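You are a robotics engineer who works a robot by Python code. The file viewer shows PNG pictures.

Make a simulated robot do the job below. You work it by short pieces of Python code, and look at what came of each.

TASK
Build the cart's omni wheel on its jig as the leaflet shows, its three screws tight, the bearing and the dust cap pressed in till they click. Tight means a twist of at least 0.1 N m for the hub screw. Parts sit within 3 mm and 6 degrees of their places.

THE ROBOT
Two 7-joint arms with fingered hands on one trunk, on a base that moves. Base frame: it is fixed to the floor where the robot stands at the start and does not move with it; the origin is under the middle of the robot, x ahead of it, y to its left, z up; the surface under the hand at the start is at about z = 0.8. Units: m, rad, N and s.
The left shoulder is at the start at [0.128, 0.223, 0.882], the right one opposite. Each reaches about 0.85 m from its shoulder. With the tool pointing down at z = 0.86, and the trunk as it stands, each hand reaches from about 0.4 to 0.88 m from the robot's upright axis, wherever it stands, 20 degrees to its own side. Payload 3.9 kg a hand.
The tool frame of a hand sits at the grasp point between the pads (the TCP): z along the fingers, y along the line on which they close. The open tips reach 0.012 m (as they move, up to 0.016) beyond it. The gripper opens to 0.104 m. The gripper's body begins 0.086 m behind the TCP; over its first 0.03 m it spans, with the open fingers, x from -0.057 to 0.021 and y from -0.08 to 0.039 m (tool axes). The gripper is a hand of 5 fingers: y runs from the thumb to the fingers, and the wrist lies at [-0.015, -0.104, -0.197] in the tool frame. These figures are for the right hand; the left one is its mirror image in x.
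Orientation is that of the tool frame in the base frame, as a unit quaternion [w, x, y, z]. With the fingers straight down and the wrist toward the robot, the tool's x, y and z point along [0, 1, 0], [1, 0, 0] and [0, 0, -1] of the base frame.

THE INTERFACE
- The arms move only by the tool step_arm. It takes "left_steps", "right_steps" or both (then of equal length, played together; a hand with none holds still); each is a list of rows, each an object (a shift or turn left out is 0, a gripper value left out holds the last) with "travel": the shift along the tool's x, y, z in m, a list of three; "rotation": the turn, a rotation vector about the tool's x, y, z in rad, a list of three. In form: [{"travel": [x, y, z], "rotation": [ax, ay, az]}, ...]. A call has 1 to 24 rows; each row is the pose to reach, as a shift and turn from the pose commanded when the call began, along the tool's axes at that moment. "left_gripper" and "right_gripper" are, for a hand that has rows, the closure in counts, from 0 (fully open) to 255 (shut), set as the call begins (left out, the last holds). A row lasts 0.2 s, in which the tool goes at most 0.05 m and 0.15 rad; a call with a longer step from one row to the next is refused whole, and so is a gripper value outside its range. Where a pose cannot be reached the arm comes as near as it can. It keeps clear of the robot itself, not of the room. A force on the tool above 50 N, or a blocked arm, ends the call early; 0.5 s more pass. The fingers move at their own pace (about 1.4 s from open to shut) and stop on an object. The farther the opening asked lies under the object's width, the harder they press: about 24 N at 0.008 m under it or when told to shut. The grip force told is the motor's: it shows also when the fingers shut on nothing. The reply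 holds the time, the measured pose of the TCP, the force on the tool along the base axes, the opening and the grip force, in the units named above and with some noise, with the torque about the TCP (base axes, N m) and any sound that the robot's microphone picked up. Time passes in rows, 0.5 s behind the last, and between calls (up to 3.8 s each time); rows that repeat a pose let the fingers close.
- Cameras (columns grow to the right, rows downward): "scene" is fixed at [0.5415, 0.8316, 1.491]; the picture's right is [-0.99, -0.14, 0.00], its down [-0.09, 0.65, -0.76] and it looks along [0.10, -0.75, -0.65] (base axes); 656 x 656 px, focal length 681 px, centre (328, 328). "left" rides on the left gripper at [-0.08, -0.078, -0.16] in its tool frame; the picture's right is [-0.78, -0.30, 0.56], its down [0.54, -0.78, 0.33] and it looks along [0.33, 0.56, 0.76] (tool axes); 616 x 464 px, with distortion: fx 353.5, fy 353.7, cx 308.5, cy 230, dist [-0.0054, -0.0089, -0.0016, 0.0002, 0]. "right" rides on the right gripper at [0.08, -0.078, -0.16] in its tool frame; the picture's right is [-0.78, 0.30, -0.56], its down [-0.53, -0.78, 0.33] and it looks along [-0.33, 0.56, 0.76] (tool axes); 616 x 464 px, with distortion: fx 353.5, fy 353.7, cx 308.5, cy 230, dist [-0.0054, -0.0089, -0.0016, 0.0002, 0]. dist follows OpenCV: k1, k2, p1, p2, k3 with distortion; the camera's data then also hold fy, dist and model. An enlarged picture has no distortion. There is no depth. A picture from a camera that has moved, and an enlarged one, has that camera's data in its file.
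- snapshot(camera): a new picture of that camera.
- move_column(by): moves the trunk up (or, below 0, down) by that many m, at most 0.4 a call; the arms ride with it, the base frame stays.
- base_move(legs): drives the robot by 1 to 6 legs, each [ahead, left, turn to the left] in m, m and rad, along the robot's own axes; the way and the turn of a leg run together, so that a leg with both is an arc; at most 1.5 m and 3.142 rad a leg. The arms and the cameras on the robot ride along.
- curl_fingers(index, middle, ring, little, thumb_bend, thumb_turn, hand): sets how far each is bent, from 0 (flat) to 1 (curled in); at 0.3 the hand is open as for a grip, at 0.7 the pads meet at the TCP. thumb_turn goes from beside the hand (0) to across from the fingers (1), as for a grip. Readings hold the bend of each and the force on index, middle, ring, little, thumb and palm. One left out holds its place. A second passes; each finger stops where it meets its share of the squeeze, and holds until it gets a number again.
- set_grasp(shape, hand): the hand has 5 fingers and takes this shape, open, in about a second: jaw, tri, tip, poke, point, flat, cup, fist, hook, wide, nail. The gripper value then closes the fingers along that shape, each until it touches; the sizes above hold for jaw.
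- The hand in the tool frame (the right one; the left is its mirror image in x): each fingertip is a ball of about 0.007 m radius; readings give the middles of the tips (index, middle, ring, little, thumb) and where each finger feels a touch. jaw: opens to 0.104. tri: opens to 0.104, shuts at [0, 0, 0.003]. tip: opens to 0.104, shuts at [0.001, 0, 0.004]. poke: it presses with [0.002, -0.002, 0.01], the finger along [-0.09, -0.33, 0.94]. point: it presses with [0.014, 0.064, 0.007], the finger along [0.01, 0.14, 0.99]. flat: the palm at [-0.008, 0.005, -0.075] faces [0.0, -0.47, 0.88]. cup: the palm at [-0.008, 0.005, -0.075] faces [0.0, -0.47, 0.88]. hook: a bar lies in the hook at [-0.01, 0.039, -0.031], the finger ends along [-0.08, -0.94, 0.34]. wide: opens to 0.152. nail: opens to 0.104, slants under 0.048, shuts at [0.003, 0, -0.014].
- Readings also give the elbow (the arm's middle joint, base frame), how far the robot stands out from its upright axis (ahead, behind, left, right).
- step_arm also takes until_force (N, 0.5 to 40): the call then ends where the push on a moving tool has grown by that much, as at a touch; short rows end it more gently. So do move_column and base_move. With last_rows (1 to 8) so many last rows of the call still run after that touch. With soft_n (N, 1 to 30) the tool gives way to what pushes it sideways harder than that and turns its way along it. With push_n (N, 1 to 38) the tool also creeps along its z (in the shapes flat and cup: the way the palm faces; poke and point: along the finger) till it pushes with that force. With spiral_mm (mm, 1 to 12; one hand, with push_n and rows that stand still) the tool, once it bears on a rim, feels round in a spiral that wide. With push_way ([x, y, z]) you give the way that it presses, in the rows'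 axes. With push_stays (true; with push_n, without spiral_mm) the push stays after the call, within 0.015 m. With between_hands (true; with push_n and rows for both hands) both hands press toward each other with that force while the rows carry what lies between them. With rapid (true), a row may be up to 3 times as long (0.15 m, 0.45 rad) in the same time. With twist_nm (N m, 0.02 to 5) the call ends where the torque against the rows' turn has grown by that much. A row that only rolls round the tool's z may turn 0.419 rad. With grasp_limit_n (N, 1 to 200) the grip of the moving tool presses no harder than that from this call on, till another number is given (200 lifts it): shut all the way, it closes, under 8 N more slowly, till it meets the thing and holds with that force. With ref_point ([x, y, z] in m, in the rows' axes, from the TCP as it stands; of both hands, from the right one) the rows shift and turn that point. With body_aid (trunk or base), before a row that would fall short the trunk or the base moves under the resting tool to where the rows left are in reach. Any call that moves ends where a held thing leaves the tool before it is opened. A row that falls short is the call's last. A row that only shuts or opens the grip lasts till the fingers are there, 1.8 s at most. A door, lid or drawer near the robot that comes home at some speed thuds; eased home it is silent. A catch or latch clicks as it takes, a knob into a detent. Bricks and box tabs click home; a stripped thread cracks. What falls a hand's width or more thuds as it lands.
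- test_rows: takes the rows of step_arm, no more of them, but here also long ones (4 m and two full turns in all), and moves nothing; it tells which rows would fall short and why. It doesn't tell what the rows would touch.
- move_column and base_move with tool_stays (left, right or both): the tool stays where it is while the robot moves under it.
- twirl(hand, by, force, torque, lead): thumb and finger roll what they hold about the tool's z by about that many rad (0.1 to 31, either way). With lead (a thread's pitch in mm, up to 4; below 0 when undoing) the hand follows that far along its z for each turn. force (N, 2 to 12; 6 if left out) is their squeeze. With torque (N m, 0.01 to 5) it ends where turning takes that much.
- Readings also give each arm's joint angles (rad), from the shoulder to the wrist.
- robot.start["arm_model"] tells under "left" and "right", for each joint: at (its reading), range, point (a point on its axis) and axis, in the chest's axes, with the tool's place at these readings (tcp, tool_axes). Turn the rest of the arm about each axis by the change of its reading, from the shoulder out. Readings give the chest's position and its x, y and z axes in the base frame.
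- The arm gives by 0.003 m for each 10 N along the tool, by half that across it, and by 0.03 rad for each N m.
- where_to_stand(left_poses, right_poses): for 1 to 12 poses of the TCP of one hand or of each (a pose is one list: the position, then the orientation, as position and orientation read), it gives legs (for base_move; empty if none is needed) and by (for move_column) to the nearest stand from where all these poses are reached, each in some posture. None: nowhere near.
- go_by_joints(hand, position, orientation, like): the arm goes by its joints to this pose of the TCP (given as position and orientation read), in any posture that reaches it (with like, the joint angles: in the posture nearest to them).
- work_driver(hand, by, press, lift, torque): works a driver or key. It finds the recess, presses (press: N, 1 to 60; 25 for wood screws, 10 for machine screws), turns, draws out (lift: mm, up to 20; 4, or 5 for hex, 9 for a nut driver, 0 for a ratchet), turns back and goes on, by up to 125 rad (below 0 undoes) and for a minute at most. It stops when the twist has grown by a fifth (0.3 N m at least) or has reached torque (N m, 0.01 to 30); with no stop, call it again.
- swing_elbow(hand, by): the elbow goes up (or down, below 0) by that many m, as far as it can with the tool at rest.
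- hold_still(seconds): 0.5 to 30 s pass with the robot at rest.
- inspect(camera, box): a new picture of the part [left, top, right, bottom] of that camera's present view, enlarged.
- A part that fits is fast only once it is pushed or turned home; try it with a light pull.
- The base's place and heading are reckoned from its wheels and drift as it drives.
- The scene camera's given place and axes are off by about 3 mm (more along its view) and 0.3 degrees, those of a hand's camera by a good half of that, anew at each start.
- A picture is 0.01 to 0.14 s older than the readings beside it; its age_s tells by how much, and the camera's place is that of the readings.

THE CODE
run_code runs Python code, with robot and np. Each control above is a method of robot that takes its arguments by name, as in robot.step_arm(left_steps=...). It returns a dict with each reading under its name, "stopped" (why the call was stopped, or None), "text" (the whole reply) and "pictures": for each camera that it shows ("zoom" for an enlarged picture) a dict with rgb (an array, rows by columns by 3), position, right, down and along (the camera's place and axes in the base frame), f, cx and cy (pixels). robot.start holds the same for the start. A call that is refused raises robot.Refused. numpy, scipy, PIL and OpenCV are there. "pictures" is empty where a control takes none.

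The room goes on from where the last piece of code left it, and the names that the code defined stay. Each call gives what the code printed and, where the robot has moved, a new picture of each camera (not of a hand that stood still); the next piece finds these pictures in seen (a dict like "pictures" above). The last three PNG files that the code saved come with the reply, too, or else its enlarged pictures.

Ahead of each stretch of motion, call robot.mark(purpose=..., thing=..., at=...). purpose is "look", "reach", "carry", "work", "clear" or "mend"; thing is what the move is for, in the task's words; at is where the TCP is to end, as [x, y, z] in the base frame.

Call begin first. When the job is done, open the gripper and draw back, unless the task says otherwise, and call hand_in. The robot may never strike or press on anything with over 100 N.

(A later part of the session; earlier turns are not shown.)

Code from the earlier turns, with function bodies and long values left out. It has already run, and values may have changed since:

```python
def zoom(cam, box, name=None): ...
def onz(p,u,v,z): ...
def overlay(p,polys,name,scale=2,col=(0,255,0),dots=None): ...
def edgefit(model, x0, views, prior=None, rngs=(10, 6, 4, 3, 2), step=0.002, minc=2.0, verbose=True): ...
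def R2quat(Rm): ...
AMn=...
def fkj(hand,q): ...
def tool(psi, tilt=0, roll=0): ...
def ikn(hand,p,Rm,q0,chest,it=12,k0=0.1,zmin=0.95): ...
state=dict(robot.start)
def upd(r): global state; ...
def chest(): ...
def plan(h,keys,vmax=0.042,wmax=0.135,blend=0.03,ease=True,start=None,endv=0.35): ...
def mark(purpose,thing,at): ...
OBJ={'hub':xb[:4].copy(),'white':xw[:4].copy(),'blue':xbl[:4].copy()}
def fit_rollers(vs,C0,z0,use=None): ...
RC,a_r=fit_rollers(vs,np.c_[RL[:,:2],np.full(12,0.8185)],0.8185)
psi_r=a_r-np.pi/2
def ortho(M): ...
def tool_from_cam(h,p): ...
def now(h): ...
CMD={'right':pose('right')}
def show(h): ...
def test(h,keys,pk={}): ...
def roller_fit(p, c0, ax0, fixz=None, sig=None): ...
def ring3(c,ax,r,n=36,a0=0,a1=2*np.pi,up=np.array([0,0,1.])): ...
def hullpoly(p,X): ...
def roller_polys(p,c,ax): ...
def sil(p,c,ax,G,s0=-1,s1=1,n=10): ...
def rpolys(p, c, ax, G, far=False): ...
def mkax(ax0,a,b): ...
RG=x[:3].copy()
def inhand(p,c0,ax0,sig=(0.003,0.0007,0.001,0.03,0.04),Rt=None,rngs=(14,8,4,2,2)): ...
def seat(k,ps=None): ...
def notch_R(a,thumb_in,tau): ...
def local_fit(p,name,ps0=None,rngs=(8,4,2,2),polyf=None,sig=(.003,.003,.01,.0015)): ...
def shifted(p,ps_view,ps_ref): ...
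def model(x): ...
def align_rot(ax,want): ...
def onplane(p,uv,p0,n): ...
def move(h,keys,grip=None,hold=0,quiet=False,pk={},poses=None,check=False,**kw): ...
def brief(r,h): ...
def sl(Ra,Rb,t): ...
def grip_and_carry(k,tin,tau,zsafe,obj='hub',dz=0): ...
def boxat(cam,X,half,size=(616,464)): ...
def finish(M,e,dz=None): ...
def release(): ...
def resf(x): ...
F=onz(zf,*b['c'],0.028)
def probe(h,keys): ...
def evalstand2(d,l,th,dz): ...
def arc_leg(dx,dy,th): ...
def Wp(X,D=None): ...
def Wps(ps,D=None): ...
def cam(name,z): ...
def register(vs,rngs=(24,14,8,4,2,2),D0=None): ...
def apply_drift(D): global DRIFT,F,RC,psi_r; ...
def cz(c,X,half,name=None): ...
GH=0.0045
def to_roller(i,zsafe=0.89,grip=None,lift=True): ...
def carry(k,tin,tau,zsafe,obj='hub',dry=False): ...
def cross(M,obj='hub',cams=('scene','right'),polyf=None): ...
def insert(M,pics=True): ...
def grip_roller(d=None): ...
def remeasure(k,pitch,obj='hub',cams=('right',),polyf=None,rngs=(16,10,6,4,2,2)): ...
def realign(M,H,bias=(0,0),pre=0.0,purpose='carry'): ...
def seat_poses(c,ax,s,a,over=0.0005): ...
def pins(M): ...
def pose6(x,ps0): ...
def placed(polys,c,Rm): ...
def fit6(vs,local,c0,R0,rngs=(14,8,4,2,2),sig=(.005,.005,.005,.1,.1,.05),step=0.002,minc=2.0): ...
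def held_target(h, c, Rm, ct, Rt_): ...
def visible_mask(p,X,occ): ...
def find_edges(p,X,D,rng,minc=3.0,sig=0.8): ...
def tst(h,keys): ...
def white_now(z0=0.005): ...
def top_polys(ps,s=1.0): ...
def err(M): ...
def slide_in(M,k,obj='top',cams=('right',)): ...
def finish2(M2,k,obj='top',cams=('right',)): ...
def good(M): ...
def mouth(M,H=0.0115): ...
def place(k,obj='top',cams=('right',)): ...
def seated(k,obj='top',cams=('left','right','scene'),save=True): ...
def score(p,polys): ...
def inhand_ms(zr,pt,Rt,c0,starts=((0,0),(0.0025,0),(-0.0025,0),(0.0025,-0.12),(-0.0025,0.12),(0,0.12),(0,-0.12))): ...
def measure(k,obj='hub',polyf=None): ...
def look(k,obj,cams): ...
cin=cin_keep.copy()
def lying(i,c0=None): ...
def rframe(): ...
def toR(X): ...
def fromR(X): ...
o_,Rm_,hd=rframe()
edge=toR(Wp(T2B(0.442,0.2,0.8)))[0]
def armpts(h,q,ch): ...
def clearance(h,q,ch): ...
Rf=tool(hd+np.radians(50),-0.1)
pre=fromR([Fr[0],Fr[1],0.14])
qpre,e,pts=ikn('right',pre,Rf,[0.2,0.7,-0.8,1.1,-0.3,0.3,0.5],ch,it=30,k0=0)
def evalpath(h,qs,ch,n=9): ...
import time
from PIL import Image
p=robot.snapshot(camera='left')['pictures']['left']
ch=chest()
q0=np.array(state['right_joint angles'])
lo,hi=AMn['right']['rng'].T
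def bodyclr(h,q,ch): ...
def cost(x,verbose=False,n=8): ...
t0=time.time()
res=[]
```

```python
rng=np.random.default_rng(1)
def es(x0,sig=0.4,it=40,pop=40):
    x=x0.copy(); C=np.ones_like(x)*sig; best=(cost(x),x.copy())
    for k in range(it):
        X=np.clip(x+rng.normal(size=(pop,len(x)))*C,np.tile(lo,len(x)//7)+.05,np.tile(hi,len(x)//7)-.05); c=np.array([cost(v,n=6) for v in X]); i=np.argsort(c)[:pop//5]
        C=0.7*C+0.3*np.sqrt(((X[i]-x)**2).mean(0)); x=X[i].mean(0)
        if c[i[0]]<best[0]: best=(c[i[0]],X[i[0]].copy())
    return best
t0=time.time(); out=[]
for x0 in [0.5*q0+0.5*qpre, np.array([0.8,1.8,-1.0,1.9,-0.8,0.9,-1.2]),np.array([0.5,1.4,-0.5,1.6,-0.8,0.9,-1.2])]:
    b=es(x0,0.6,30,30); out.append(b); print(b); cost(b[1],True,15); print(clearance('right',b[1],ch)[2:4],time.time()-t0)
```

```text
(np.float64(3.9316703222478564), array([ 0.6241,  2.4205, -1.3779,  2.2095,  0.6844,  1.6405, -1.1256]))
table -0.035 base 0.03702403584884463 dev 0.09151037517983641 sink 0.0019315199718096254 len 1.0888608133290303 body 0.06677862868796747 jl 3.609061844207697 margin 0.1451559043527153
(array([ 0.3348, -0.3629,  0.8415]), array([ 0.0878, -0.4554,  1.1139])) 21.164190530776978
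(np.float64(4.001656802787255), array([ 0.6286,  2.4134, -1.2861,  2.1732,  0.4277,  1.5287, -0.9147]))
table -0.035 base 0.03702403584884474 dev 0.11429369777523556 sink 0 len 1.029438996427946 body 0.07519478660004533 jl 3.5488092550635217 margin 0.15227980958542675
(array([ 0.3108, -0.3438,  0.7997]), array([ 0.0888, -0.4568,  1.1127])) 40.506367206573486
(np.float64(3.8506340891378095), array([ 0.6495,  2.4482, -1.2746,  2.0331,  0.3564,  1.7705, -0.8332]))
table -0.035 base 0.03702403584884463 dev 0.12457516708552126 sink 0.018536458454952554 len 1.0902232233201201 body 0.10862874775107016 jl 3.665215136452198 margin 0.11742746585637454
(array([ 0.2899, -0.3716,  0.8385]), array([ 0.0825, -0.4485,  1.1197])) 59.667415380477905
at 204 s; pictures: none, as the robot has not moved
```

```python
o_,Rr_,h_=rframe()
def clearance(h,q,ch):
    pts,T,Rw_,P=armpts(h,q,ch); X=(np.array([p for p,r in pts])-o_)@Rr_; r_=np.array([r for p,r in pts]); x,y,z=X.T
    dx=edge-x; dz=np.maximum(z-0.83,0.70-z)
    d=np.where((dx<0)&(dz<0),np.maximum(dx,z-0.83),np.hypot(np.maximum(dx,0),np.maximum(dz,0)))-r_
    rr=np.where(x>0,np.hypot(x,y),abs(y)); cb=(np.hypot(np.maximum(rr-0.265,0),np.maximum(z-0.26,0))-r_).min()
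    return d.min(),cb,(T-o_)@Rr_,(P[3]-o_)@Rr_,Rw_
seeds=[]
for tgt in [(0.15,-0.45,0.85),(0.18,-0.55,0.9),(0.15,-0.55,0.75)]:
  for ps_ in (-30,20,50):
    q,e,pts=ikn('right',fromR(tgt),tool(hd+np.radians(ps_),0.1),out[2][1],ch,it=30,zmin=0.6)
    if e<2e-3: seeds.append((cost(q),q,tgt,ps_))
seeds.sort(key=lambda r:r[0])
for r in seeds[:4]: print(r); cost(r[1],True)
t0=time.time()
b=es(seeds[0][1],0.3,35,30); print(b); cost(b[1],True,15); print(clearance('right',b[1],ch)[2:4],time.time()-t0)
```

```text
(np.float64(8.239352865364783), array([ 0.0784,  2.4654, -1.7643,  1.7462,  0.6933,  1.6307,  0.0816]), (0.15, -0.55, 0.75), 50)
table -0.11157332895257975 base 0.03702403584884474 dev 0.15980695422163352 sink 0.06370616029395415 len 1.3270456654469818 body 0.13778352953604658 jl 4.597138958727782 margin 0.10024762140858412
(np.float64(8.366075941177705), array([-0.2855,  2.5206, -1.9831,  2.2922,  1.599 ,  1.6323,  0.6104]), (0.15, -0.55, 0.75), -30)
table -0.054637378221775876 base 0.03702403584884481 dev 0.17614028806409585 sink 0.04980736830568644 len 1.3720677481393309 body 0.056892941184736215 jl 5.278725992252747 margin 0.045047181464454855
(np.float64(8.847869734811507), array([-0.0039,  2.4709, -1.9087,  1.9141,  1.0382,  1.6356,  0.2448]), (0.15, -0.55, 0.75), 20)
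table -0.12626496406627682 base 0.03702403584884481 dev 0.16496352516455448 sink 0.05817297559496715 len 1.331194741909406 body 0.10563226879686581 jl 4.765927260084642 margin 0.09473205592934386
(np.float64(4.355346953849702), array([ 0.6316,  2.4267, -1.695 ,  2.3004,  0.9502,  1.6491,  0.4272]))
table -0.09438477931478825 base 0.037024035848844505 dev 0.08939773652917697 sink 0.0024005391007084764 len 1.0534833677966509 body 0.05834252412663332 jl 4.904115677004295 margin 0.13888520057112874
(array([ 0.2889, -0.3765,  0.8117]), array([ 0.0796, -0.4541,  1.1136])) 13.489333629608154
at 204 s; pictures: none, as the robot has not moved
```

```python
def prof(qs,n=9,h='right',c=None):
    for qa,qb in zip(qs[:-1],qs[1:]):
        for t in np.linspace(0,1,n):
            r=clearance(h,qa+(qb-qa)*t,c or ch); Rl=Rr_.T@r[4]
            print('%.2f tab %.3f base %.3f'%(t,r[0],r[1]),'tcp',r[2].round(2),'elb',r[3].round(2),'z',Rl[:,2].round(2),'y',Rl[:,1].round(2))
        print()
prof([q0,b[1],qpre]); print(toR(ch[0]), toR(armpts('right',q0,ch)[3]))
```

```text
0.00 tab 0.093 base 0.560 tcp [ 0.49 -0.31  1.  ] elb [ 0.2  -0.54  0.92] z [ 0.19  0.33 -0.93] y [0.9  0.33 0.3 ]
0.12 tab 0.026 base 0.560 tcp [ 0.45 -0.29  0.91] elb [ 0.17 -0.55  0.9 ] z [-0.27  0.65 -0.71] y [ 0.96  0.14 -0.24]
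0.25 tab -0.060 base 0.560 tcp [ 0.39 -0.28  0.86] elb [ 0.13 -0.55  0.89] z [-0.42  0.87 -0.24] y [ 0.62  0.08 -0.78]
0.38 tab -0.047 base 0.517 tcp [ 0.35 -0.28  0.83] elb [ 0.09 -0.55  0.9 ] z [-0.21  0.96  0.19] y [-0.02  0.19 -0.98]
0.50 tab -0.094 base 0.516 tcp [ 0.33 -0.28  0.82] elb [ 0.05 -0.54  0.93] z [0.21 0.92 0.34] y [-0.61  0.39 -0.69]
0.62 tab -0.027 base 0.494 tcp [ 0.31 -0.29  0.82] elb [ 0.03 -0.53  0.97] z [0.57 0.8  0.2 ] y [-0.81  0.59 -0.05]
0.75 tab -0.020 base 0.469 tcp [ 0.3  -0.31  0.81] elb [ 0.03 -0.51  1.02] z [ 0.72  0.68 -0.09] y [-0.52  0.63  0.58]
0.88 tab 0.021 base 0.506 tcp [ 0.29 -0.34  0.81] elb [ 0.05 -0.48  1.07] z [ 0.71  0.61 -0.35] y [0.05 0.45 0.89]
1.00 tab 0.006 base 0.523 tcp [ 0.29 -0.38  0.81] elb [ 0.08 -0.45  1.11] z [ 0.66  0.57 -0.49] y [0.55 0.08 0.83]

0.00 tab 0.006 base 0.523 tcp [ 0.29 -0.38  0.81] elb [ 0.08 -0.45  1.11] z [ 0.66  0.57 -0.49] y [0.55 0.08 0.83]
0.12 tab -0.035 base 0.446 tcp [ 0.28 -0.37  0.72] elb [ 0.1  -0.5   1.06] z [ 0.43  0.66 -0.62] y [0.64 0.26 0.72]
0.25 tab 0.014 base 0.371 tcp [ 0.27 -0.37  0.63] elb [ 0.12 -0.53  1.  ] z [ 0.24  0.66 -0.71] y [0.65 0.44 0.62]
0.38 tab 0.088 base 0.300 tcp [ 0.26 -0.36  0.54] elb [ 0.13 -0.55  0.93] z [ 0.11  0.6  -0.79] y [0.61 0.59 0.53]
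0.50 tab 0.090 base 0.238 tcp [ 0.26 -0.36  0.45] elb [ 0.13 -0.55  0.87] z [ 0.04  0.5  -0.87] y [0.56 0.71 0.43]
0.62 tab 0.106 base 0.175 tcp [ 0.26 -0.35  0.36] elb [ 0.13 -0.54  0.8 ] z [ 0.02  0.37 -0.93] y [0.53 0.78 0.32]
0.75 tab 0.132 base 0.124 tcp [ 0.25 -0.34  0.28] elb [ 0.12 -0.51  0.73] z [ 0.01  0.23 -0.97] y [0.54 0.82 0.2 ]
0.88 tab 0.139 base 0.102 tcp [ 0.24 -0.32  0.2 ] elb [ 0.1  -0.48  0.68] z [-0.01  0.08 -1.  ] y [0.59 0.81 0.06]
1.00 tab 0.140 base 0.037 tcp [ 0.2  -0.31  0.14] elb [ 0.07 -0.43  0.63] z [-0.06 -0.08 -1.  ] y [ 0.64  0.76 -0.1 ]

[ 0.0946 -0.0002  0.901 ] [[ 0.1289 -0.1545  0.8848]
 [ 0.1288 -0.224   0.8847]
 [ 0.1464 -0.3205  0.8918]
 [ 0.1996 -0.5421  0.9241]
 [ 0.2567 -0.5163  1.0005]
 [ 0.3632 -0.4238  1.1502]
 [ 0.401  -0.3985  1.1194]]
at 204 s; pictures: none, as the robot has not moved
```

```python
def cost(x,verbose=False,n=8):
    qs=[q0]+list(x.reshape(-1,7))+[qpre]
    ct,cb,dev,sink,ln=evalpath('right',qs,ch,n)
    bc=min(bodyclr('right',qa+(qb-qa)*t,ch) for qa,qb in zip(qs[:-1],qs[1:]) for t in(0.33,0.67,1))
    jl=sum(np.abs(b-a).max() for a,b in zip(qs[:-1],qs[1:]))
    m=min(min((q-lo).min(),(hi-q).min()) for q in qs[1:-1])
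    if verbose: print('table',ct,'base',cb,'dev',dev,'sink',sink,'len',ln,'body',bc,'jl',jl,'margin',m)
    return ln+0.15*jl+60*max(0.06-ct,0)+10*(max(0.02-cb,0)+max(dev-0.15,0)+max(sink-0.03,0)*2+max(0.04-bc,0)+max(0.1-m,0))
# Cartesian follow to see how the arm itself would go
def cart(h,q,keys,c,n=6,zmin=0.95,pr=True):
    e,Rr,_,_=fkj(h,q); p=c[0]+c[1]@e; Rm=c[1]@Rr; qs=[q]
    for (p1,R1) in keys:
        for t in np.arange(1,n+1)/n:
            q,e,pts=ikn(h,p+(p1-p)*t,sl(Rm,R1,t),q,c,it=10,zmin=zmin); r=clearance(h,q,c)
            if pr: print('err %.3f tab %.3f base %.3f'%(e,r[0],r[1]),q.round(2),r[2].round(2),r[3].round(2))
        p,Rm=p1,R1; qs.append(q)
    return qs
T=lambda a,t=0,r=0: tool(hd+np.radians(a),t,r)
qs=cart('right',q0,[(fromR((0.25,-0.55,0.98)),T(-20,0.3)),(fromR((0.12,-0.62,0.8)),T(-50,0.3)),(fromR((0.12,-0.55,0.4)),T(-50,0.1))],ch,zmin=0.5)
```

```text
err 0.000 tab 0.118 base 0.560 [ 2.41  1.5  -0.98  1.95 -1.25  1.52 -2.72] [ 0.45 -0.35  1.  ] [ 0.16 -0.55  0.91]
err 0.000 tab 0.133 base 0.560 [ 2.41  1.61 -0.89  1.99 -1.27  1.63 -2.7 ] [ 0.41 -0.39  0.99] [ 0.13 -0.55  0.9 ]
err 0.000 tab 0.130 base 0.560 [ 2.4   1.72 -0.8   2.01 -1.3   1.72 -2.71] [ 0.37 -0.43  0.99] [ 0.09 -0.55  0.88]
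err 0.000 tab 0.136 base 0.559 [ 2.34  1.84 -0.69  2.02 -1.33  1.78 -2.76] [ 0.33 -0.47  0.99] [ 0.05 -0.54  0.87]
err 0.000 tab 0.140 base 0.558 [ 2.27  1.98 -0.62  2.   -1.36  1.79 -2.84] [ 0.29 -0.51  0.98] [ 0.01 -0.53  0.87]
err 0.000 tab 0.140 base 0.556 [ 2.23  2.12 -0.59  1.97 -1.4   1.76 -2.93] [ 0.25 -0.55  0.98] [-0.03 -0.51  0.86]
err 0.000 tab 0.125 base 0.545 [ 2.3   2.25 -0.7   2.04 -1.42  1.71 -2.94] [ 0.23 -0.56  0.95] [-0.06 -0.49  0.84]
err 0.000 tab 0.108 base 0.524 [ 2.38  2.36 -0.79  2.1  -1.48  1.68 -2.96] [ 0.21 -0.57  0.92] [-0.08 -0.46  0.82]
err 0.000 tab 0.102 base 0.492 [ 2.46  2.46 -0.87  2.15 -1.55  1.66 -2.98] [ 0.18 -0.58  0.89] [-0.1  -0.44  0.79]
err 0.002 tab 0.108 base 0.463 [ 2.52  2.56 -0.94  2.19 -1.63  1.63 -2.99] [ 0.16 -0.6   0.86] [-0.11 -0.42  0.76]
err 0.012 tab 0.121 base 0.426 [ 2.68  2.56 -0.99  2.22 -1.79  1.75 -2.99] [ 0.15 -0.61  0.83] [-0.08 -0.42  0.73]
err 0.027 tab 0.138 base 0.404 [ 2.8   2.56 -1.04  2.23 -1.94  1.84 -2.99] [ 0.13 -0.62  0.81] [-0.06 -0.42  0.7 ]
err 0.060 tab 0.125 base 0.377 [ 2.96  2.56 -1.19  2.27 -2.08  1.97 -2.99] [ 0.15 -0.61  0.77] [-0.03 -0.42  0.67]
err 0.099 tab 0.109 base 0.376 [ 2.96  2.56 -1.36  2.22 -2.17  1.97 -2.99] [ 0.16 -0.61  0.73] [-0.03 -0.42  0.67]
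err 0.131 tab 0.104 base 0.509 [ 2.22  2.56 -1.7   1.92 -1.82  1.12 -2.99] [ 0.17 -0.66  0.63] [-0.13 -0.42  0.83]
err 0.045 tab 0.140 base 0.381 [ 1.72  2.56 -2.21  2.12 -2.85  0.3  -1.76] [ 0.14 -0.59  0.53] [-0.13 -0.42  0.95]
err 0.043 tab 0.140 base 0.332 [ 1.94  2.56 -2.39  2.   -2.85  0.3  -1.9 ] [ 0.13 -0.58  0.47] [-0.14 -0.42  0.88]
err 0.044 tab 0.140 base 0.290 [ 2.15  2.56 -2.56  1.85 -2.85  0.27 -2.01] [ 0.13 -0.57  0.41] [-0.13 -0.41  0.83]
at 204 s; pictures: none, as the robot has not moved
```

```python
t0=time.time(); cand=[]
while time.time()-t0<25:
    q=rng.uniform([-0.3,0.8,-2.0,0.6,-1.8,-0.6,-2.8],[2.3,2.5,0.3,2.4,1.2,1.9,0.8]); r=clearance('right',q,ch)
    if r[0]>0.08 and r[2][1]<-0.38 and 0.55<r[2][2]<1.15 and r[2][0]<0.3: cand.append((cost(q,n=6),q))
cand.sort(key=lambda r:r[0]); print(len(cand))
out=[]
for c_,q in cand[:3]:
    b=es(q,0.2,25,25); out.append(b); print(c_,b); cost(b[1],True,15); print(clearance('right',b[1],ch)[2:4],time.time()-t0)
```

```text
1566
10.051079300160037 (np.float64(8.550496178787371), array([ 1.4109,  2.2828, -1.5501,  2.1835,  0.3741,  1.8386,  0.4889]))
table -0.0780987169295753 base 0.03702403584884474 dev 0.19099915504830606 sink 0.03620260661246888 len 1.2078673562619855 body 0.06929413620203023 jl 4.89307680728199 margin 0.16849912159613267
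(array([ 0.2304, -0.3172,  0.8824]), array([-0.0362, -0.4852,  0.9954])) 31.022263050079346
10.090550179301818 (np.float64(9.692930768355472), array([ 1.5357,  2.3522, -1.9666,  2.3906, -1.6202,  1.5858, -0.8624]))
table -0.1267981743464913 base 0.03702403584884481 dev 0.17598330066860937 sink 0.006211388579473898 len 1.3948935205827193 body 0.13778352953604664 jl 3.5400597362876223 margin 0.12266115012064871
(array([ 0.0302, -0.397 ,  0.594 ]), array([-0.0692, -0.4697,  0.9752])) 37.36215591430664
10.132558930420796 (np.float64(9.587075394936376), array([ 0.606 ,  2.4145, -1.2743,  2.4402, -1.1891,  1.1172, -0.1929]))
table -0.1340500895113411 base 0.03702403584884474 dev 0.15931591584832847 sink 0.024807274700678228 len 1.2780079789810905 body 0.13778352953604658 jl 4.271853903474811 margin 0.07310534715824124
(array([ 0.0838, -0.4337,  0.6473]), array([ 0.0941, -0.4565,  1.1139])) 43.83804154396057
at 204 s; pictures: none, as the robot has not moved
```

```python
t0=time.time()
starts=[]
for tgt,a in [((0.22,-0.56,0.99),-20),((0.15,-0.62,0.98),-30),((0.2,-0.48,1.0),-10)]:
    qs=cart('right',np.array(state['right_joint angles']),[(fromR(tgt),T(a,0.3))],ch,zmin=0.5,pr=False); starts.append(qs[-1]); print(qs[-1],evalpath('right',[qs[-1],qpre],ch,15))
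q00=q0.copy(); q0=starts[1]; cand=[]
while time.time()-t0<15:
    q=rng.uniform([-0.3,0.8,-2.0,0.6,-1.8,-0.6,-2.8],[2.3,2.5,0.3,2.4,1.2,1.9,0.8]); r=clearance('right',q,ch)
    if r[0]>0.08 and r[2][1]<-0.38 and 0.4<r[2][2]<1.15 and r[2][0]<0.3: cand.append((cost(q,n=6),q))
cand.sort(key=lambda r:r[0]); print(len(cand))
out=[]
for c_,q in cand[:3]:
    b=es(q,0.2,25,25); out.append(b); print(c_,b); cost(b[1],True,15); print(clearance('right',b[1],ch)[2:4],time.time()-t0)
```

```text
[ 2.2544  2.1136 -0.5265  1.8949 -1.3942  1.8637 -2.992 ] (np.float64(-0.16384177991030452), np.float64(0.03702403584884463), np.float64(0.4349070358456833), 0, np.float64(1.3828740819332177))
[ 2.4269  2.0474 -0.4576  1.8172 -1.663   1.9971 -2.992 ] (np.float64(-0.18618469690797906), np.float64(0.03702403584884463), np.float64(0.4825347439788307), 0, np.float64(1.4888373850853598))
[ 2.2063  2.1336 -0.351   1.9955 -1.124   1.9102 -2.8962] (np.float64(-0.16504573374870463), np.float64(0.03702403584884463), np.float64(0.4444318566001907), 0, np.float64(1.4145466409950866))
873
3.040666534377893 (np.float64(1.7799409455201398), array([ 0.4948,  2.3373, -1.454 ,  1.2441, -0.5996,  1.8969, -1.2111]))
table 0.04939931064830841 base 0.03702403584884474 dev 0.1532586010037858 sink 0.023401397822265024 len 1.2120170122285487 body 0.13778352953604658 jl 3.7066400958313586 margin 0.11022971454265429
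(array([ 0.0715, -0.628 ,  0.8128]), array([ 0.1175, -0.4742,  1.097 ])) 21.28155517578125
3.167291502873623 (np.float64(1.6381907526187403), array([ 0.4354,  2.4536, -1.4488,  1.4932, -0.2181,  1.899 , -1.1511]))
table 0.038086791240906276 base 0.03702403584884474 dev 0.13905186240580183 sink 0.004165964597323768 len 1.0858180235922967 body 0.13778352953604658 jl 3.7273212345436844 margin 0.10811753714430594
(array([ 0.1433, -0.5455,  0.8141]), array([ 0.1302, -0.4478,  1.1249])) 28.94542670249939
3.8523866047443467 (np.float64(1.849594856678743), array([ 0.9271,  2.4614, -1.9715,  1.3938,  0.219 ,  1.8965, -0.36  ]))
table 0.042247615768852054 base 0.03702403584884496 dev 0.15127443265320448 sink 0.012429648079778532 len 1.2019379553279916 body 0.13778352953604658 jl 4.375577752014716 margin 0.1041994768379304
(array([ 0.083 , -0.5803,  0.7974]), array([ 0.0062, -0.4447,  1.0945])) 36.70842742919922
at 204 s; pictures: none, as the robot has not moved
```

```python
print(toR(RC).round(3)); print('hub',toR(np.r_[OBJ['hub'][:2],0.83]),'psi_r rel',np.degrees(psi_r-hd))
p0,R0=CMD['left']; print(toR(p0), np.degrees(np.arctan2(R0[1,1],R0[0,1])-hd))
Lpark=fromR((0.52,0.40,0.98)); RLp=tool(psi_r,0.1)
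kl=[(p0+[0,0,0.03]-0.008*R0[:,2],R0),(np.r_[p0[:2]*0.85+Lpark[:2]*0.15,0.94],sl(R0,RLp,0.15)),(Lpark,RLp)]
kr=[(fromR((0.16,-0.61,0.985)),T(-32,0.3))]
print(tst('left',kl)); print(tst('right',kr))
print(len(plan('left',kl,start=CMD['left'])),len(plan('right',kr,start=CMD['right'])))
```

```text
[[0.407 0.131 0.818]
 [0.407 0.211 0.818]
 [0.407 0.291 0.818]
 [0.406 0.371 0.818]
 [0.482 0.131 0.818]
 [0.482 0.211 0.818]
 [0.482 0.291 0.818]
 [0.481 0.371 0.818]
 [0.557 0.131 0.818]
 [0.557 0.211 0.818]
 [0.557 0.291 0.818]
 [0.556 0.371 0.818]]
hub [ 0.4823 -0.0682  0.83  ] psi_r rel 0.10119074394989915
[0.4375 0.0077 0.8674] -58.98154469655325
every row is in reach
right hand would fall short: row 6 (row 6: joint 6, 7 at its end (1 is at the shoulder); short by 0.032 m and 0.07 rad; another posture of the arm reaches the last pose; with body_aid the robot looks for a place from which the row
13 12
at 204 s; pictures: scene
```

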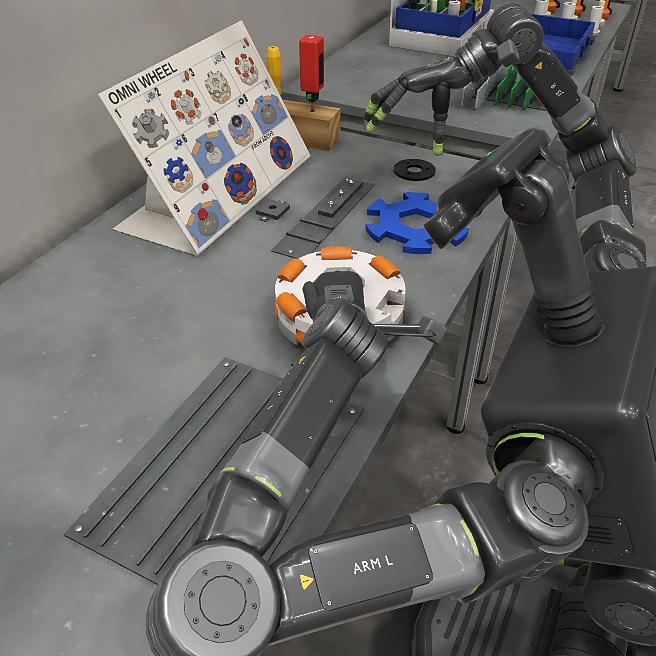

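```python
q0=np.array(state['right_joint angles']); t0=time.time()
x0=np.r_[np.clip(starts[1],lo+.15,hi-.15),out[1][1]]; cost(x0,True,15)
b2=es(x0,0.2,70,36); print(b2); cost(b2[1],True,17); print(time.time()-t0)
QV=list(b2[1].reshape(2,7)); prof([q0]+QV+[qpre],7)
```

```text
table 0.0326616328516401 base 0.03702403584884474 dev 0.13905186240580183 sink 0.007884642256461794 len 1.5784034144810415 body 0.13778352953604658 jl 4.39976717661321 margin 0.10811753714430594
(np.float64(1.9099774475549902), array([ 2.0916,  2.4243, -0.811 ,  1.8872, -0.8153,  1.7311, -2.0383,  0.6194,  2.4122, -1.5579,  1.5959,  0.0105,  1.8896, -1.1189]))
table 0.056812131879211414 base 0.03702403584884474 dev 0.1243399796951636 sink 0.0015722001416460518 len 1.281709576581214 body 0.13778352953604658 jl 4.215922464509738 margin 0.11756485107808268
61.543511390686035
0.00 tab 0.093 base 0.560 tcp [ 0.49 -0.31  1.  ] elb [ 0.2  -0.54  0.92] z [ 0.19  0.33 -0.93] y [0.9  0.33 0.3 ]
0.17 tab 0.125 base 0.560 tcp [ 0.45 -0.36  0.99] elb [ 0.15 -0.55  0.9 ] z [ 0.13  0.44 -0.89] y [0.97 0.12 0.21]
0.33 tab 0.112 base 0.560 tcp [ 0.41 -0.4   0.97] elb [ 0.09 -0.55  0.89] z [ 0.12  0.55 -0.83] y [ 0.99 -0.08  0.09]
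0.50 tab 0.088 base 0.559 tcp [ 0.37 -0.44  0.96] elb [ 0.04 -0.54  0.87] z [ 0.14  0.64 -0.75] y [ 0.96 -0.27 -0.05]
0.67 tab 0.069 base 0.558 tcp [ 0.32 -0.46  0.95] elb [-0.02 -0.52  0.87] z [ 0.19  0.71 -0.68] y [ 0.88 -0.43 -0.19]
0.83 tab 0.066 base 0.557 tcp [ 0.27 -0.47  0.95] elb [-0.07 -0.49  0.87] z [ 0.27  0.75 -0.61] y [ 0.77 -0.55 -0.33]
1.00 tab 0.098 base 0.558 tcp [ 0.22 -0.48  0.95] elb [-0.11 -0.45  0.88] z [ 0.37  0.75 -0.55] y [ 0.62 -0.64 -0.46]

0.00 tab 0.098 base 0.558 tcp [ 0.22 -0.48  0.95] elb [-0.11 -0.45  0.88] z [ 0.37  0.75 -0.55] y [ 0.62 -0.64 -0.46]
0.17 tab 0.064 base 0.560 tcp [ 0.23 -0.47  0.92] elb [-0.1  -0.45  0.93] z [ 0.27  0.88 -0.4 ] y [ 0.37 -0.48 -0.79]
0.33 tab 0.070 base 0.560 tcp [ 0.24 -0.47  0.89] elb [-0.08 -0.45  0.98] z [ 0.28  0.93 -0.25] y [ 0.02 -0.27 -0.96]
0.50 tab 0.085 base 0.560 tcp [ 0.23 -0.47  0.86] elb [-0.05 -0.45  1.03] z [ 0.38  0.91 -0.16] y [-0.35 -0.02 -0.94]
0.67 tab 0.064 base 0.560 tcp [ 0.22 -0.48  0.84] elb [-0.01 -0.46  1.07] z [ 0.52  0.84 -0.17] y [-0.63  0.24 -0.74]
0.83 tab 0.063 base 0.555 tcp [ 0.2  -0.49  0.81] elb [ 0.03 -0.46  1.1 ] z [ 0.63  0.72 -0.29] y [-0.76  0.48 -0.43]
1.00 tab 0.092 base 0.557 tcp [ 0.18 -0.51  0.8 ] elb [ 0.09 -0.46  1.11] z [ 0.65  0.58 -0.49] y [-0.71  0.69 -0.13]

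0.00 tab 0.092 base 0.557 tcp [ 0.18 -0.51  0.8 ] elb [ 0.09 -0.46  1.11] z [ 0.65  0.58 -0.49] y [-0.71  0.69 -0.13]
0.17 tab 0.072 base 0.459 tcp [ 0.2  -0.54  0.67] elb [ 0.11 -0.51  1.04] z [ 0.54  0.49 -0.68] y [-0.68  0.73 -0.01]
0.33 tab 0.058 base 0.358 tcp [ 0.23 -0.54  0.53] elb [ 0.13 -0.54  0.96] z [ 0.46  0.36 -0.81] y [-0.57  0.82  0.04]
0.50 tab 0.076 base 0.262 tcp [ 0.25 -0.51  0.41] elb [ 0.13 -0.55  0.86] z [ 0.39  0.21 -0.9 ] y [-0.38  0.92  0.05]
0.67 tab 0.110 base 0.185 tcp [ 0.25 -0.46  0.3 ] elb [ 0.12 -0.53  0.77] z [ 0.3   0.06 -0.95] y [-0.08  1.    0.04]
0.83 tab 0.138 base 0.132 tcp [ 0.24 -0.39  0.21] elb [ 0.1  -0.49  0.69] z [ 0.15 -0.05 -0.99] y [ 0.28  0.96 -0.  ]
1.00 tab 0.140 base 0.037 tcp [ 0.2  -0.31  0.14] elb [ 0.07 -0.43  0.63] z [-0.06 -0.08 -1.  ] y [ 0.64  0.76 -0.1 ]
at 204 s; pictures: none, as the robot has not moved
```

```python
sc=cam('scene',robot.snapshot(camera='scene')['pictures']['scene']); print(toR(sc['position']))
def occl(h,q,c,X):
    pts,T_,Rw_,P=armpts(h,q,c); o=sc['position']; d=(X-o)/np.linalg.norm(X-o)
    return min(np.linalg.norm(np.cross(p-o,d))-r for p,r in pts)
ql=np.array(state['left_joint angles'])
for tgt in [(0.52,0.40,0.98),(0.58,0.42,0.97),(0.62,0.42,0.96),(0.62,0.48,0.96),(0.66,0.38,0.96),(0.68,0.42,0.95)]:
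    q=cart('left',ql,[(fromR(tgt),tool(psi_r,0.1))],ch,pr=False)[-1]
    print(tgt,q.round(2),[round(occl('left',q,ch,X),3) for X in (RC[4],RC[8],RC[0],np.r_[OBJ['hub'][:2],0.87])],clearance('left',q,ch)[3])
```

```text
[0.1258 0.6649 1.4855]
(0.52, 0.4, 0.98) [ 2.68  1.3  -1.42  1.76  1.57 -1.66  0.47] [np.float64(0.012), np.float64(-0.008), np.float64(0.042), np.float64(0.082)] [0.2111 0.5318 0.9565]
(0.58, 0.42, 0.97) [ 2.67  1.21 -1.54  1.57  1.54 -1.53  0.36] [np.float64(0.054), np.float64(0.032), np.float64(0.076), np.float64(0.133)] [0.234  0.5216 0.969 ]
(0.62, 0.42, 0.96) [ 2.65  1.14 -1.61  1.45  1.54 -1.43  0.32] [np.float64(0.068), np.float64(0.048), np.float64(0.088), np.float64(0.154)] [0.2546 0.5104 0.9793]
(0.62, 0.48, 0.96) [ 2.65  1.17 -1.61  1.3   1.57 -1.43  0.14] [np.float64(0.096), np.float64(0.079), np.float64(0.109), np.float64(0.18)] [0.2475 0.5151 0.9741]
(0.66, 0.38, 0.96) [ 2.62  1.   -1.65  1.37  1.54 -1.38  0.38] [np.float64(0.057), np.float64(0.038), np.float64(0.079), np.float64(0.149)] [0.2885 0.4862 0.9972]
(0.68, 0.42, 0.95) [ 2.6   0.99 -1.69  1.22  1.58 -1.32  0.24] [np.float64(0.076), np.float64(0.06), np.float64(0.078), np.float64(0.169)] [0.2925 0.4846 0.9951]
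at 204 s; pictures: none, as the robot has not moved
```

```python
p0,R0=CMD['left']; Lpark=fromR((0.62,0.42,0.96)); RLp=tool(psi_r,0.1)
kl=[(p0+[0,0,0.03]-0.008*R0[:,2],R0),(np.r_[p0[:2]*0.88+Lpark[:2]*0.12,0.94],sl(R0,RLp,0.12)),(Lpark,RLp)]
mark('clear','seated roller',Lpark)
r=move('left',kl,pk=dict(blend=0.015),check=True)
def gbj(h,q,purpose=None,thing=None):
    c=chest(); e,Rr,_,_=fkj(h,q); p=c[0]+c[1]@e; Rm=c[1]@Rr
    return gbp(h,p,Rm,q,purpose,thing)
def gbp(h,p,Rm,q,purpose=None,thing=None):
    if purpose: mark(purpose,thing,p)
    r=upd(robot.go_by_joints(hand=h,position=[float(a) for a in p],orientation=[float(a) for a in R2quat(Rm)],like=[float(a) for a in q]))
    CMD[h]=(np.array(p),Rm); brief(r,h); print('q',state[h+'_joint angles'],'asked',np.round(q,2)); return r
ch=chest(); print(ch[0],state['trunk travel left (down, up)'])
mark('mend','dropped roller',pre)
r=upd(robot.set_grasp(shape='tri',hand='right'))
r=gbj('right',QV[0],'mend','dropped roller')
qa=np.array(state['right_joint angles']); print(evalpath('right',[qa,QV[1],qpre],chest(),17))
```

```text
t=207.4 stop= p=[0.9294 0.4402 0.9602] F=[0.7, 1.3, 0.1] T=[0.0, 0.03, 0.0] w=0.043 gf=0.0 ff=[0.0, 0.1, 0.0, 0.0, 0.0, 0.0]
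[0.2943 0.2103 0.9024] [-0.041, 0.35]
t=211.5 stop= p=[ 0.2555 -0.2791  0.9533] F=[0.2, -0.4, 0.2] T=[0.0, 0.01, 0.02] w=0.102 gf=0.0 ff=[0.0, 0.0, 0.0, 0.0, 0.0, 0.0]
q [2.094, 2.417, -0.798, 1.874, -0.815, 1.745, -2.035] asked [ 2.09  2.42 -0.81  1.89 -0.82  1.73 -2.04]
(np.float64(0.05867746050941823), np.float64(0.03556127361135954), np.float64(0.12433741964255861), 0, np.float64(0.9451260759224799))
at 211 s; pictures: scene, right, left
```

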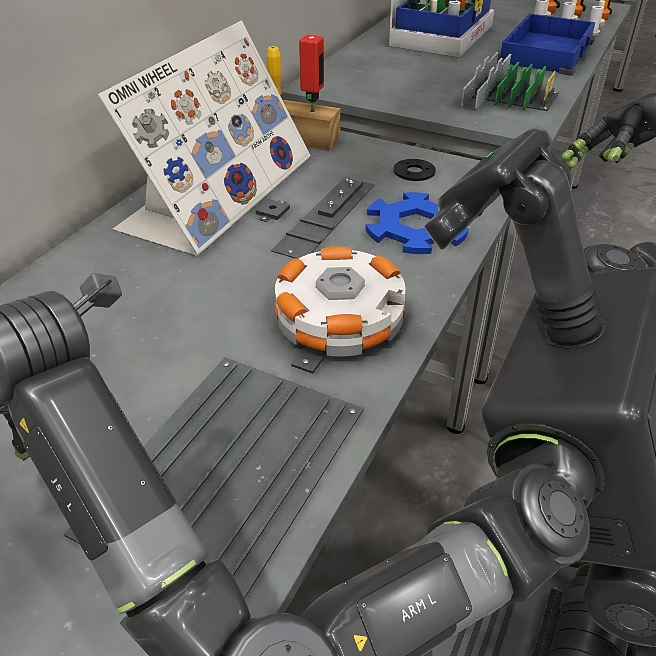

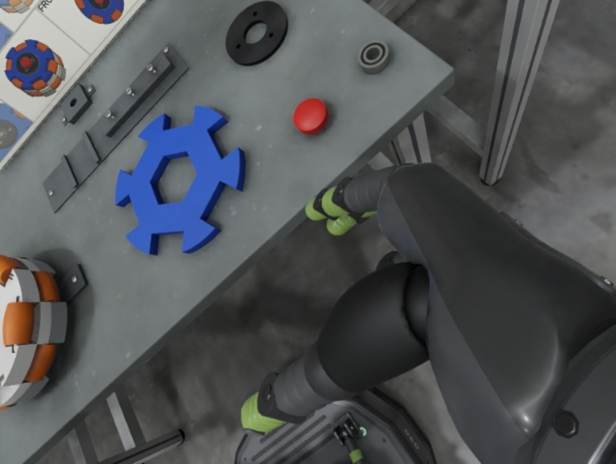

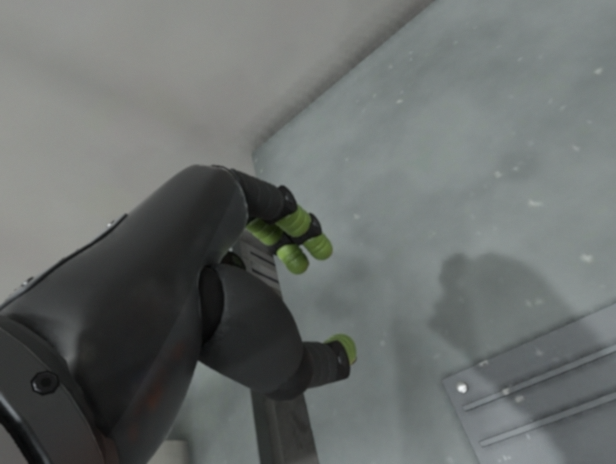

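```python
V1={}
V1['blue']=cam('right',zoom('right',[80,95,300,260]))
V1['black']=cam('right',zoom('right',[205,0,310,79],'a.png'))
V1['bear']=cam('right',zoom('right',[322,18,426,96],'b.png'))
V1['cap']=cam('right',zoom('right',[258,78,362,156],'c.png'))
V1['scr']=cam('right',zoom('right',[80,40,200,130]))
```

```text
at 211 s; pictures: a.png, b.png, c.png
```

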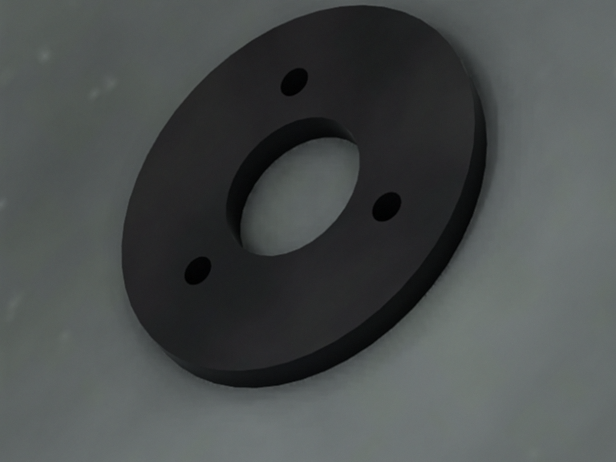

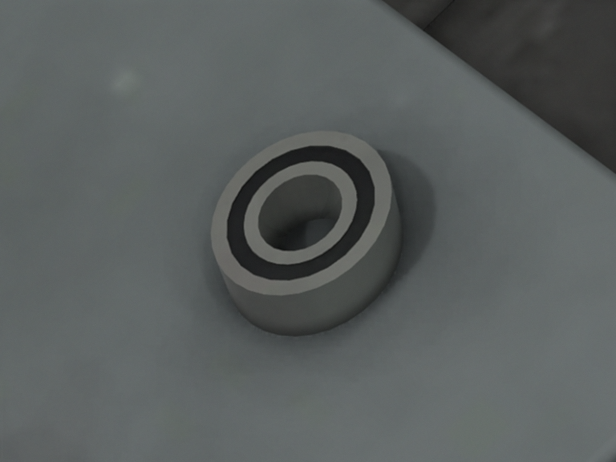

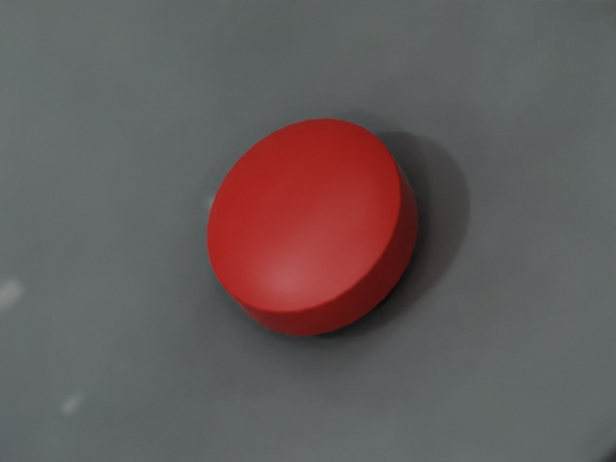

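```python
r=gbj('right',QV[1],'mend','dropped roller'); assert not r['stopped']
qa=np.array(state['right_joint angles']); ev=evalpath('right',[qa,qpre],chest(),17); print(ev); assert ev[0]>0.04
r=gbp('right',pre,Rf,qpre,'mend','dropped roller')
print(state['trunk travel left (down, up)'],state['chest position'])
```

```text
t=214.6 stop= p=[ 0.2071 -0.2982  0.7995] F=[-0.7, 0.9, -0.5] T=[-0.01, -0.02, -0.01] w=0.102 gf=0.1 ff=[0.0, 0.0, 0.0, 0.1, 0.0, 0.0]
q [0.663, 2.416, -1.562, 1.597, -0.012, 1.894, -1.091] asked [ 0.62  2.41 -1.56  1.6   0.01  1.89 -1.12]
(np.float64(0.053242428654462964), np.float64(0.03629491011241598), np.float64(0.12848381237091108), 0, np.float64(0.7562948326729073))
t=218.4 stop= p=[ 0.3009 -0.1142  0.1405] F=[0.1, 0.1, 0.1] T=[-0.02, 0.01, -0.02] w=0.102 gf=0.0 ff=[0.0, 0.1, 0.1, 0.0, 0.0, 0.1]
q [0.168, 0.724, -0.913, 1.082, -0.251, 0.202, 0.524] asked [ 0.16  0.72 -0.9   1.08 -0.3   0.2   0.56]
[-0.041, 0.35] [0.2943, 0.2129, 0.901]
at 218 s; pictures: scene, right
```

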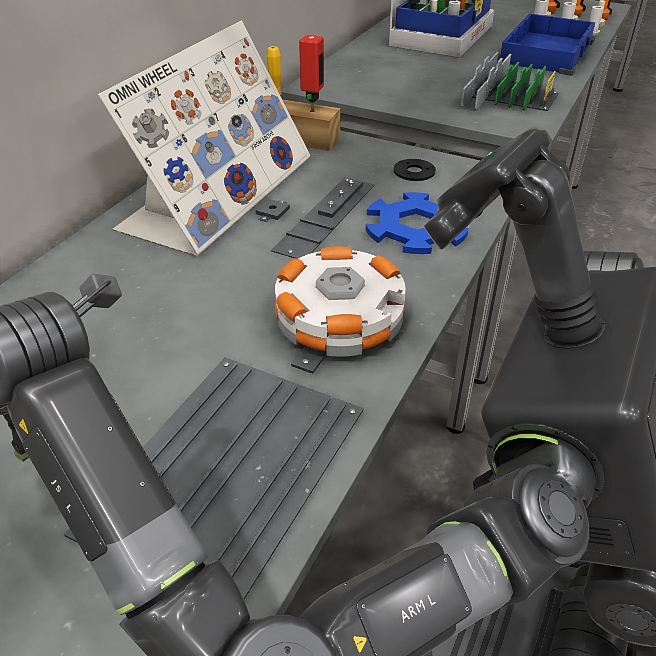

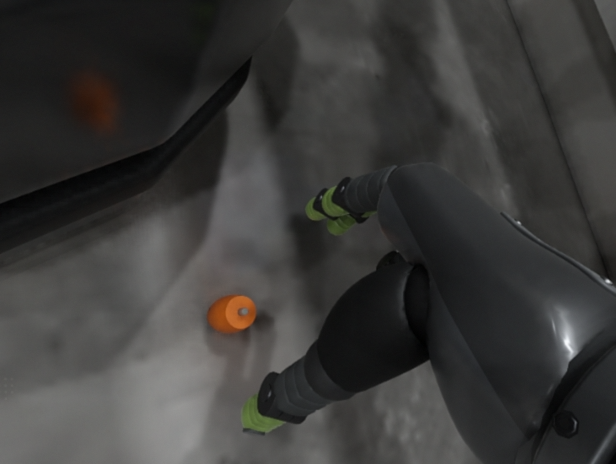

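```python
print(RG, GH, cin)
z=cam('right',zoom('right',[180,275,284,353])); z['orange']=1; vF1=z
up=np.array([0,0,1.]); c0=onz(z,(290,228),0.024) if False else None
Image.fromarray(z['rgb']).save('a.png')
```

```text
[0.0483 0.015  0.0121] 0.0045 [ 0.     -0.0005  0.0035]
at 218 s; pictures: a.png
```

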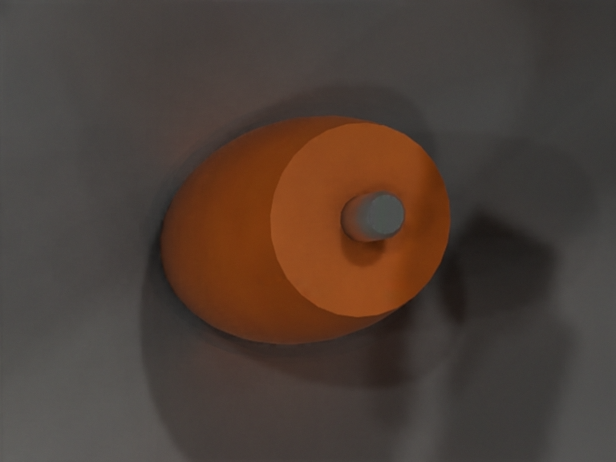

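```python
c0=onz(z,361,220,0.0483)-[0,0,0.024]; print(c0,F)
def fitup(z,c0,sz=0.003):
    ax=np.array([0,0,-1.])
    x=edgefit(lambda x:[(dict(z),rpolys(z,c0+x,ax,RG,False))],np.zeros(3),[z],prior=lambda x:x/np.array([.01,.01,sz]),rngs=(10,6,4,2),step=0.001,minc=1.5)
    overlay(z,rpolys(z,c0+x,ax,RG,True),'a.png',1.2); return c0+x
Fc=fitup(z,c0,0.01); print(Fc,toR(Fc))
Fc0=fitup(z,c0,0.00001); print(Fc0)
```

```text
[ 0.3008 -0.1156  0.0243] [ 0.3005 -0.1147  0.028 ]
code33:3: RuntimeWarning: invalid value encountered in divide
  e1=np.cross(ax,up); e1/=np.linalg.norm(e1); e2=np.cross(e1,ax); t=np.linspace(a0,a1,n+1)
Traceback (most recent call last):
  File "code115", line 6, in <module>
    Fc=fitup(z,c0,0.01); print(Fc,toR(Fc))
  File "code115", line 4, in fitup
    x=edgefit(lambda x:[(dict(z),rpolys(z,c0+x,ax,RG,False))],np.zeros(3),[z],prior=lambda x:x/np.array([.01,.01,sz]),rngs=(10,6,4,2),step=0.001,minc=1.5)
  File "code9", line 35, in edgefit
    sm=sample(polys,step); X,D=pts_of(polys,sm)
  File "code9", line 8, in sample
    Ln=np.linalg.norm(P[j+1]-P[j]); n=max(1,int((Ln-2*trim)/step))
                                            ~~~^^^^^^^^^^^^^^^^^^
ValueError: cannot convert float NaN to integer
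at 218 s; pictures: none, as the robot has not moved
```

```python
def fitup(z,c0,sz=0.003):
    ax=np.array([0.001,0,-1.])
    x=edgefit(lambda x:[(dict(z),rpolys(z,c0+x,ax,RG,False))],np.zeros(3),[z],prior=lambda x:x/np.array([.01,.01,sz]),rngs=(10,6,4,2),step=0.001,minc=1.5)
    overlay(z,rpolys(z,c0+x,ax,RG,True),'a.png',1.2); return c0+x
Fc=fitup(z,c0,0.01); print(Fc,toR(Fc))
Fc0=fitup(z,c0,0.00001); print(Fc0)
for dz in (0.0,):
    print(tst('right',[(np.r_[Fc0[:2],0.03+0.041],Rf)]))
```

```text
n [102] rms 0.2196486325085036
[ 0.3011 -0.1155  0.0242] [ 0.2041 -0.3075  0.0242]
n [102] rms 0.21467166418416084
[ 0.3011 -0.1155  0.0243]
every row is in reach
at 218 s; pictures: scene, a.png
```

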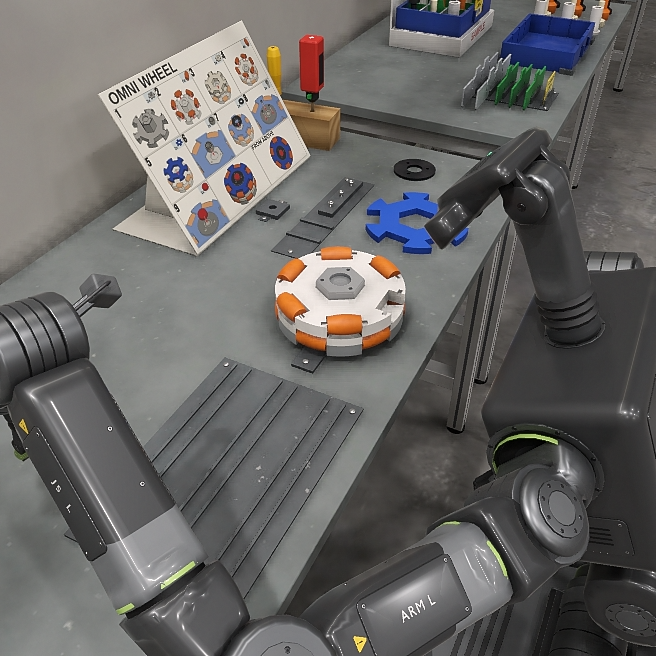

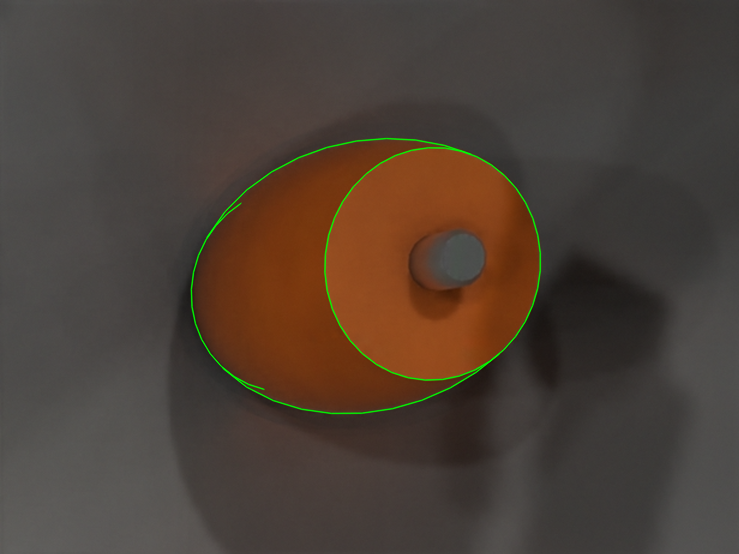

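```python
ch=chest(); chl=(ch[0]-[0,0,0.041],ch[1]); qn=np.array(state['right_joint angles'])
tip=np.array([0,0,0.004])
for ps_ in (50,70,90,110):
  for rl in (0,20,30,40):
    row=[]
    for tl in (-0.1,-0.2,-0.3):
        Rm=tool(hd+np.radians(ps_),tl,-np.radians(rl)); p=Fc-Rm@tip
        q,e,pts=ikn('right',p,Rm,qn,chl,it=40,zmin=0.3); c=clearance('right',q,chl)
        row.append('e%.4f q4 %.2f b%.3f'%(e,q[3],c[1]))
    print(ps_,rl,'xdown %.2f'%Rm[2,0],row)
```

```text
50 0 xdown 0.00 ['e0.0001 q4 0.22 b0.020', 'e0.0000 q4 0.50 b0.012', 'e0.0000 q4 0.61 b0.003']
50 20 xdown -0.33 ['e0.0000 q4 0.36 b-0.020', 'e0.0000 q4 0.56 b-0.028', 'e0.0000 q4 0.66 b-0.035']
50 30 xdown -0.48 ['e0.0134 q4 0.26 b-0.035', 'e0.0000 q4 0.36 b-0.035', 'e0.0000 q4 0.52 b-0.035']
50 40 xdown -0.61 ['e0.0266 q4 0.04 b-0.035', 'e0.0175 q4 0.04 b-0.037', 'e0.0072 q4 0.22 b-0.043']
70 0 xdown 0.00 ['e0.0042 q4 0.05 b0.050', 'e0.0000 q4 0.43 b0.041', 'e0.0000 q4 0.58 b0.027']
70 20 xdown -0.33 ['e0.0017 q4 0.12 b0.028', 'e0.0000 q4 0.48 b0.017', 'e0.0000 q4 0.61 b0.005']
70 30 xdown -0.48 ['e0.0148 q4 0.34 b0.012', 'e0.0011 q4 0.13 b0.011', 'e0.0000 q4 0.44 b0.001']
70 40 xdown -0.61 ['e0.0311 q4 0.35 b0.001', 'e0.0236 q4 0.04 b-0.002', 'e0.0148 q4 0.04 b-0.008']
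90 0 xdown 0.00 ['e0.0093 q4 0.04 b0.022', 'e0.0000 q4 0.37 b0.036', 'e0.0000 q4 0.56 b0.037']
90 20 xdown -0.33 ['e0.0119 q4 0.04 b0.028', 'e0.0000 q4 0.36 b0.035', 'e0.0000 q4 0.55 b0.036']
90 30 xdown -0.48 ['e0.0252 q4 0.04 b0.024', 'e0.0121 q4 0.33 b0.030', 'e0.0000 q4 0.29 b0.036']
90 40 xdown -0.61 ['e0.0402 q4 0.34 b0.020', 'e0.0290 q4 0.36 b0.024', 'e0.0225 q4 0.04 b0.026']
110 0 xdown 0.00 ['e0.0143 q4 0.04 b0.017', 'e0.0000 q4 0.33 b0.026', 'e0.0000 q4 0.55 b0.028']
110 20 xdown -0.33 ['e0.0190 q4 0.04 b0.014', 'e0.0008 q4 0.13 b0.026', 'e0.0000 q4 0.48 b0.027']
110 30 xdown -0.48 ['e0.0329 q4 0.04 b0.008', 'e0.0183 q4 0.34 b0.014', 'e0.0045 q4 0.05 b0.025']
110 40 xdown -0.61 ['e0.0459 q4 0.11 b0.009', 'e0.0382 q4 0.34 b0.007', 'e0.0274 q4 0.38 b0.013']
at 218 s; pictures: none, as the robot has not moved
```

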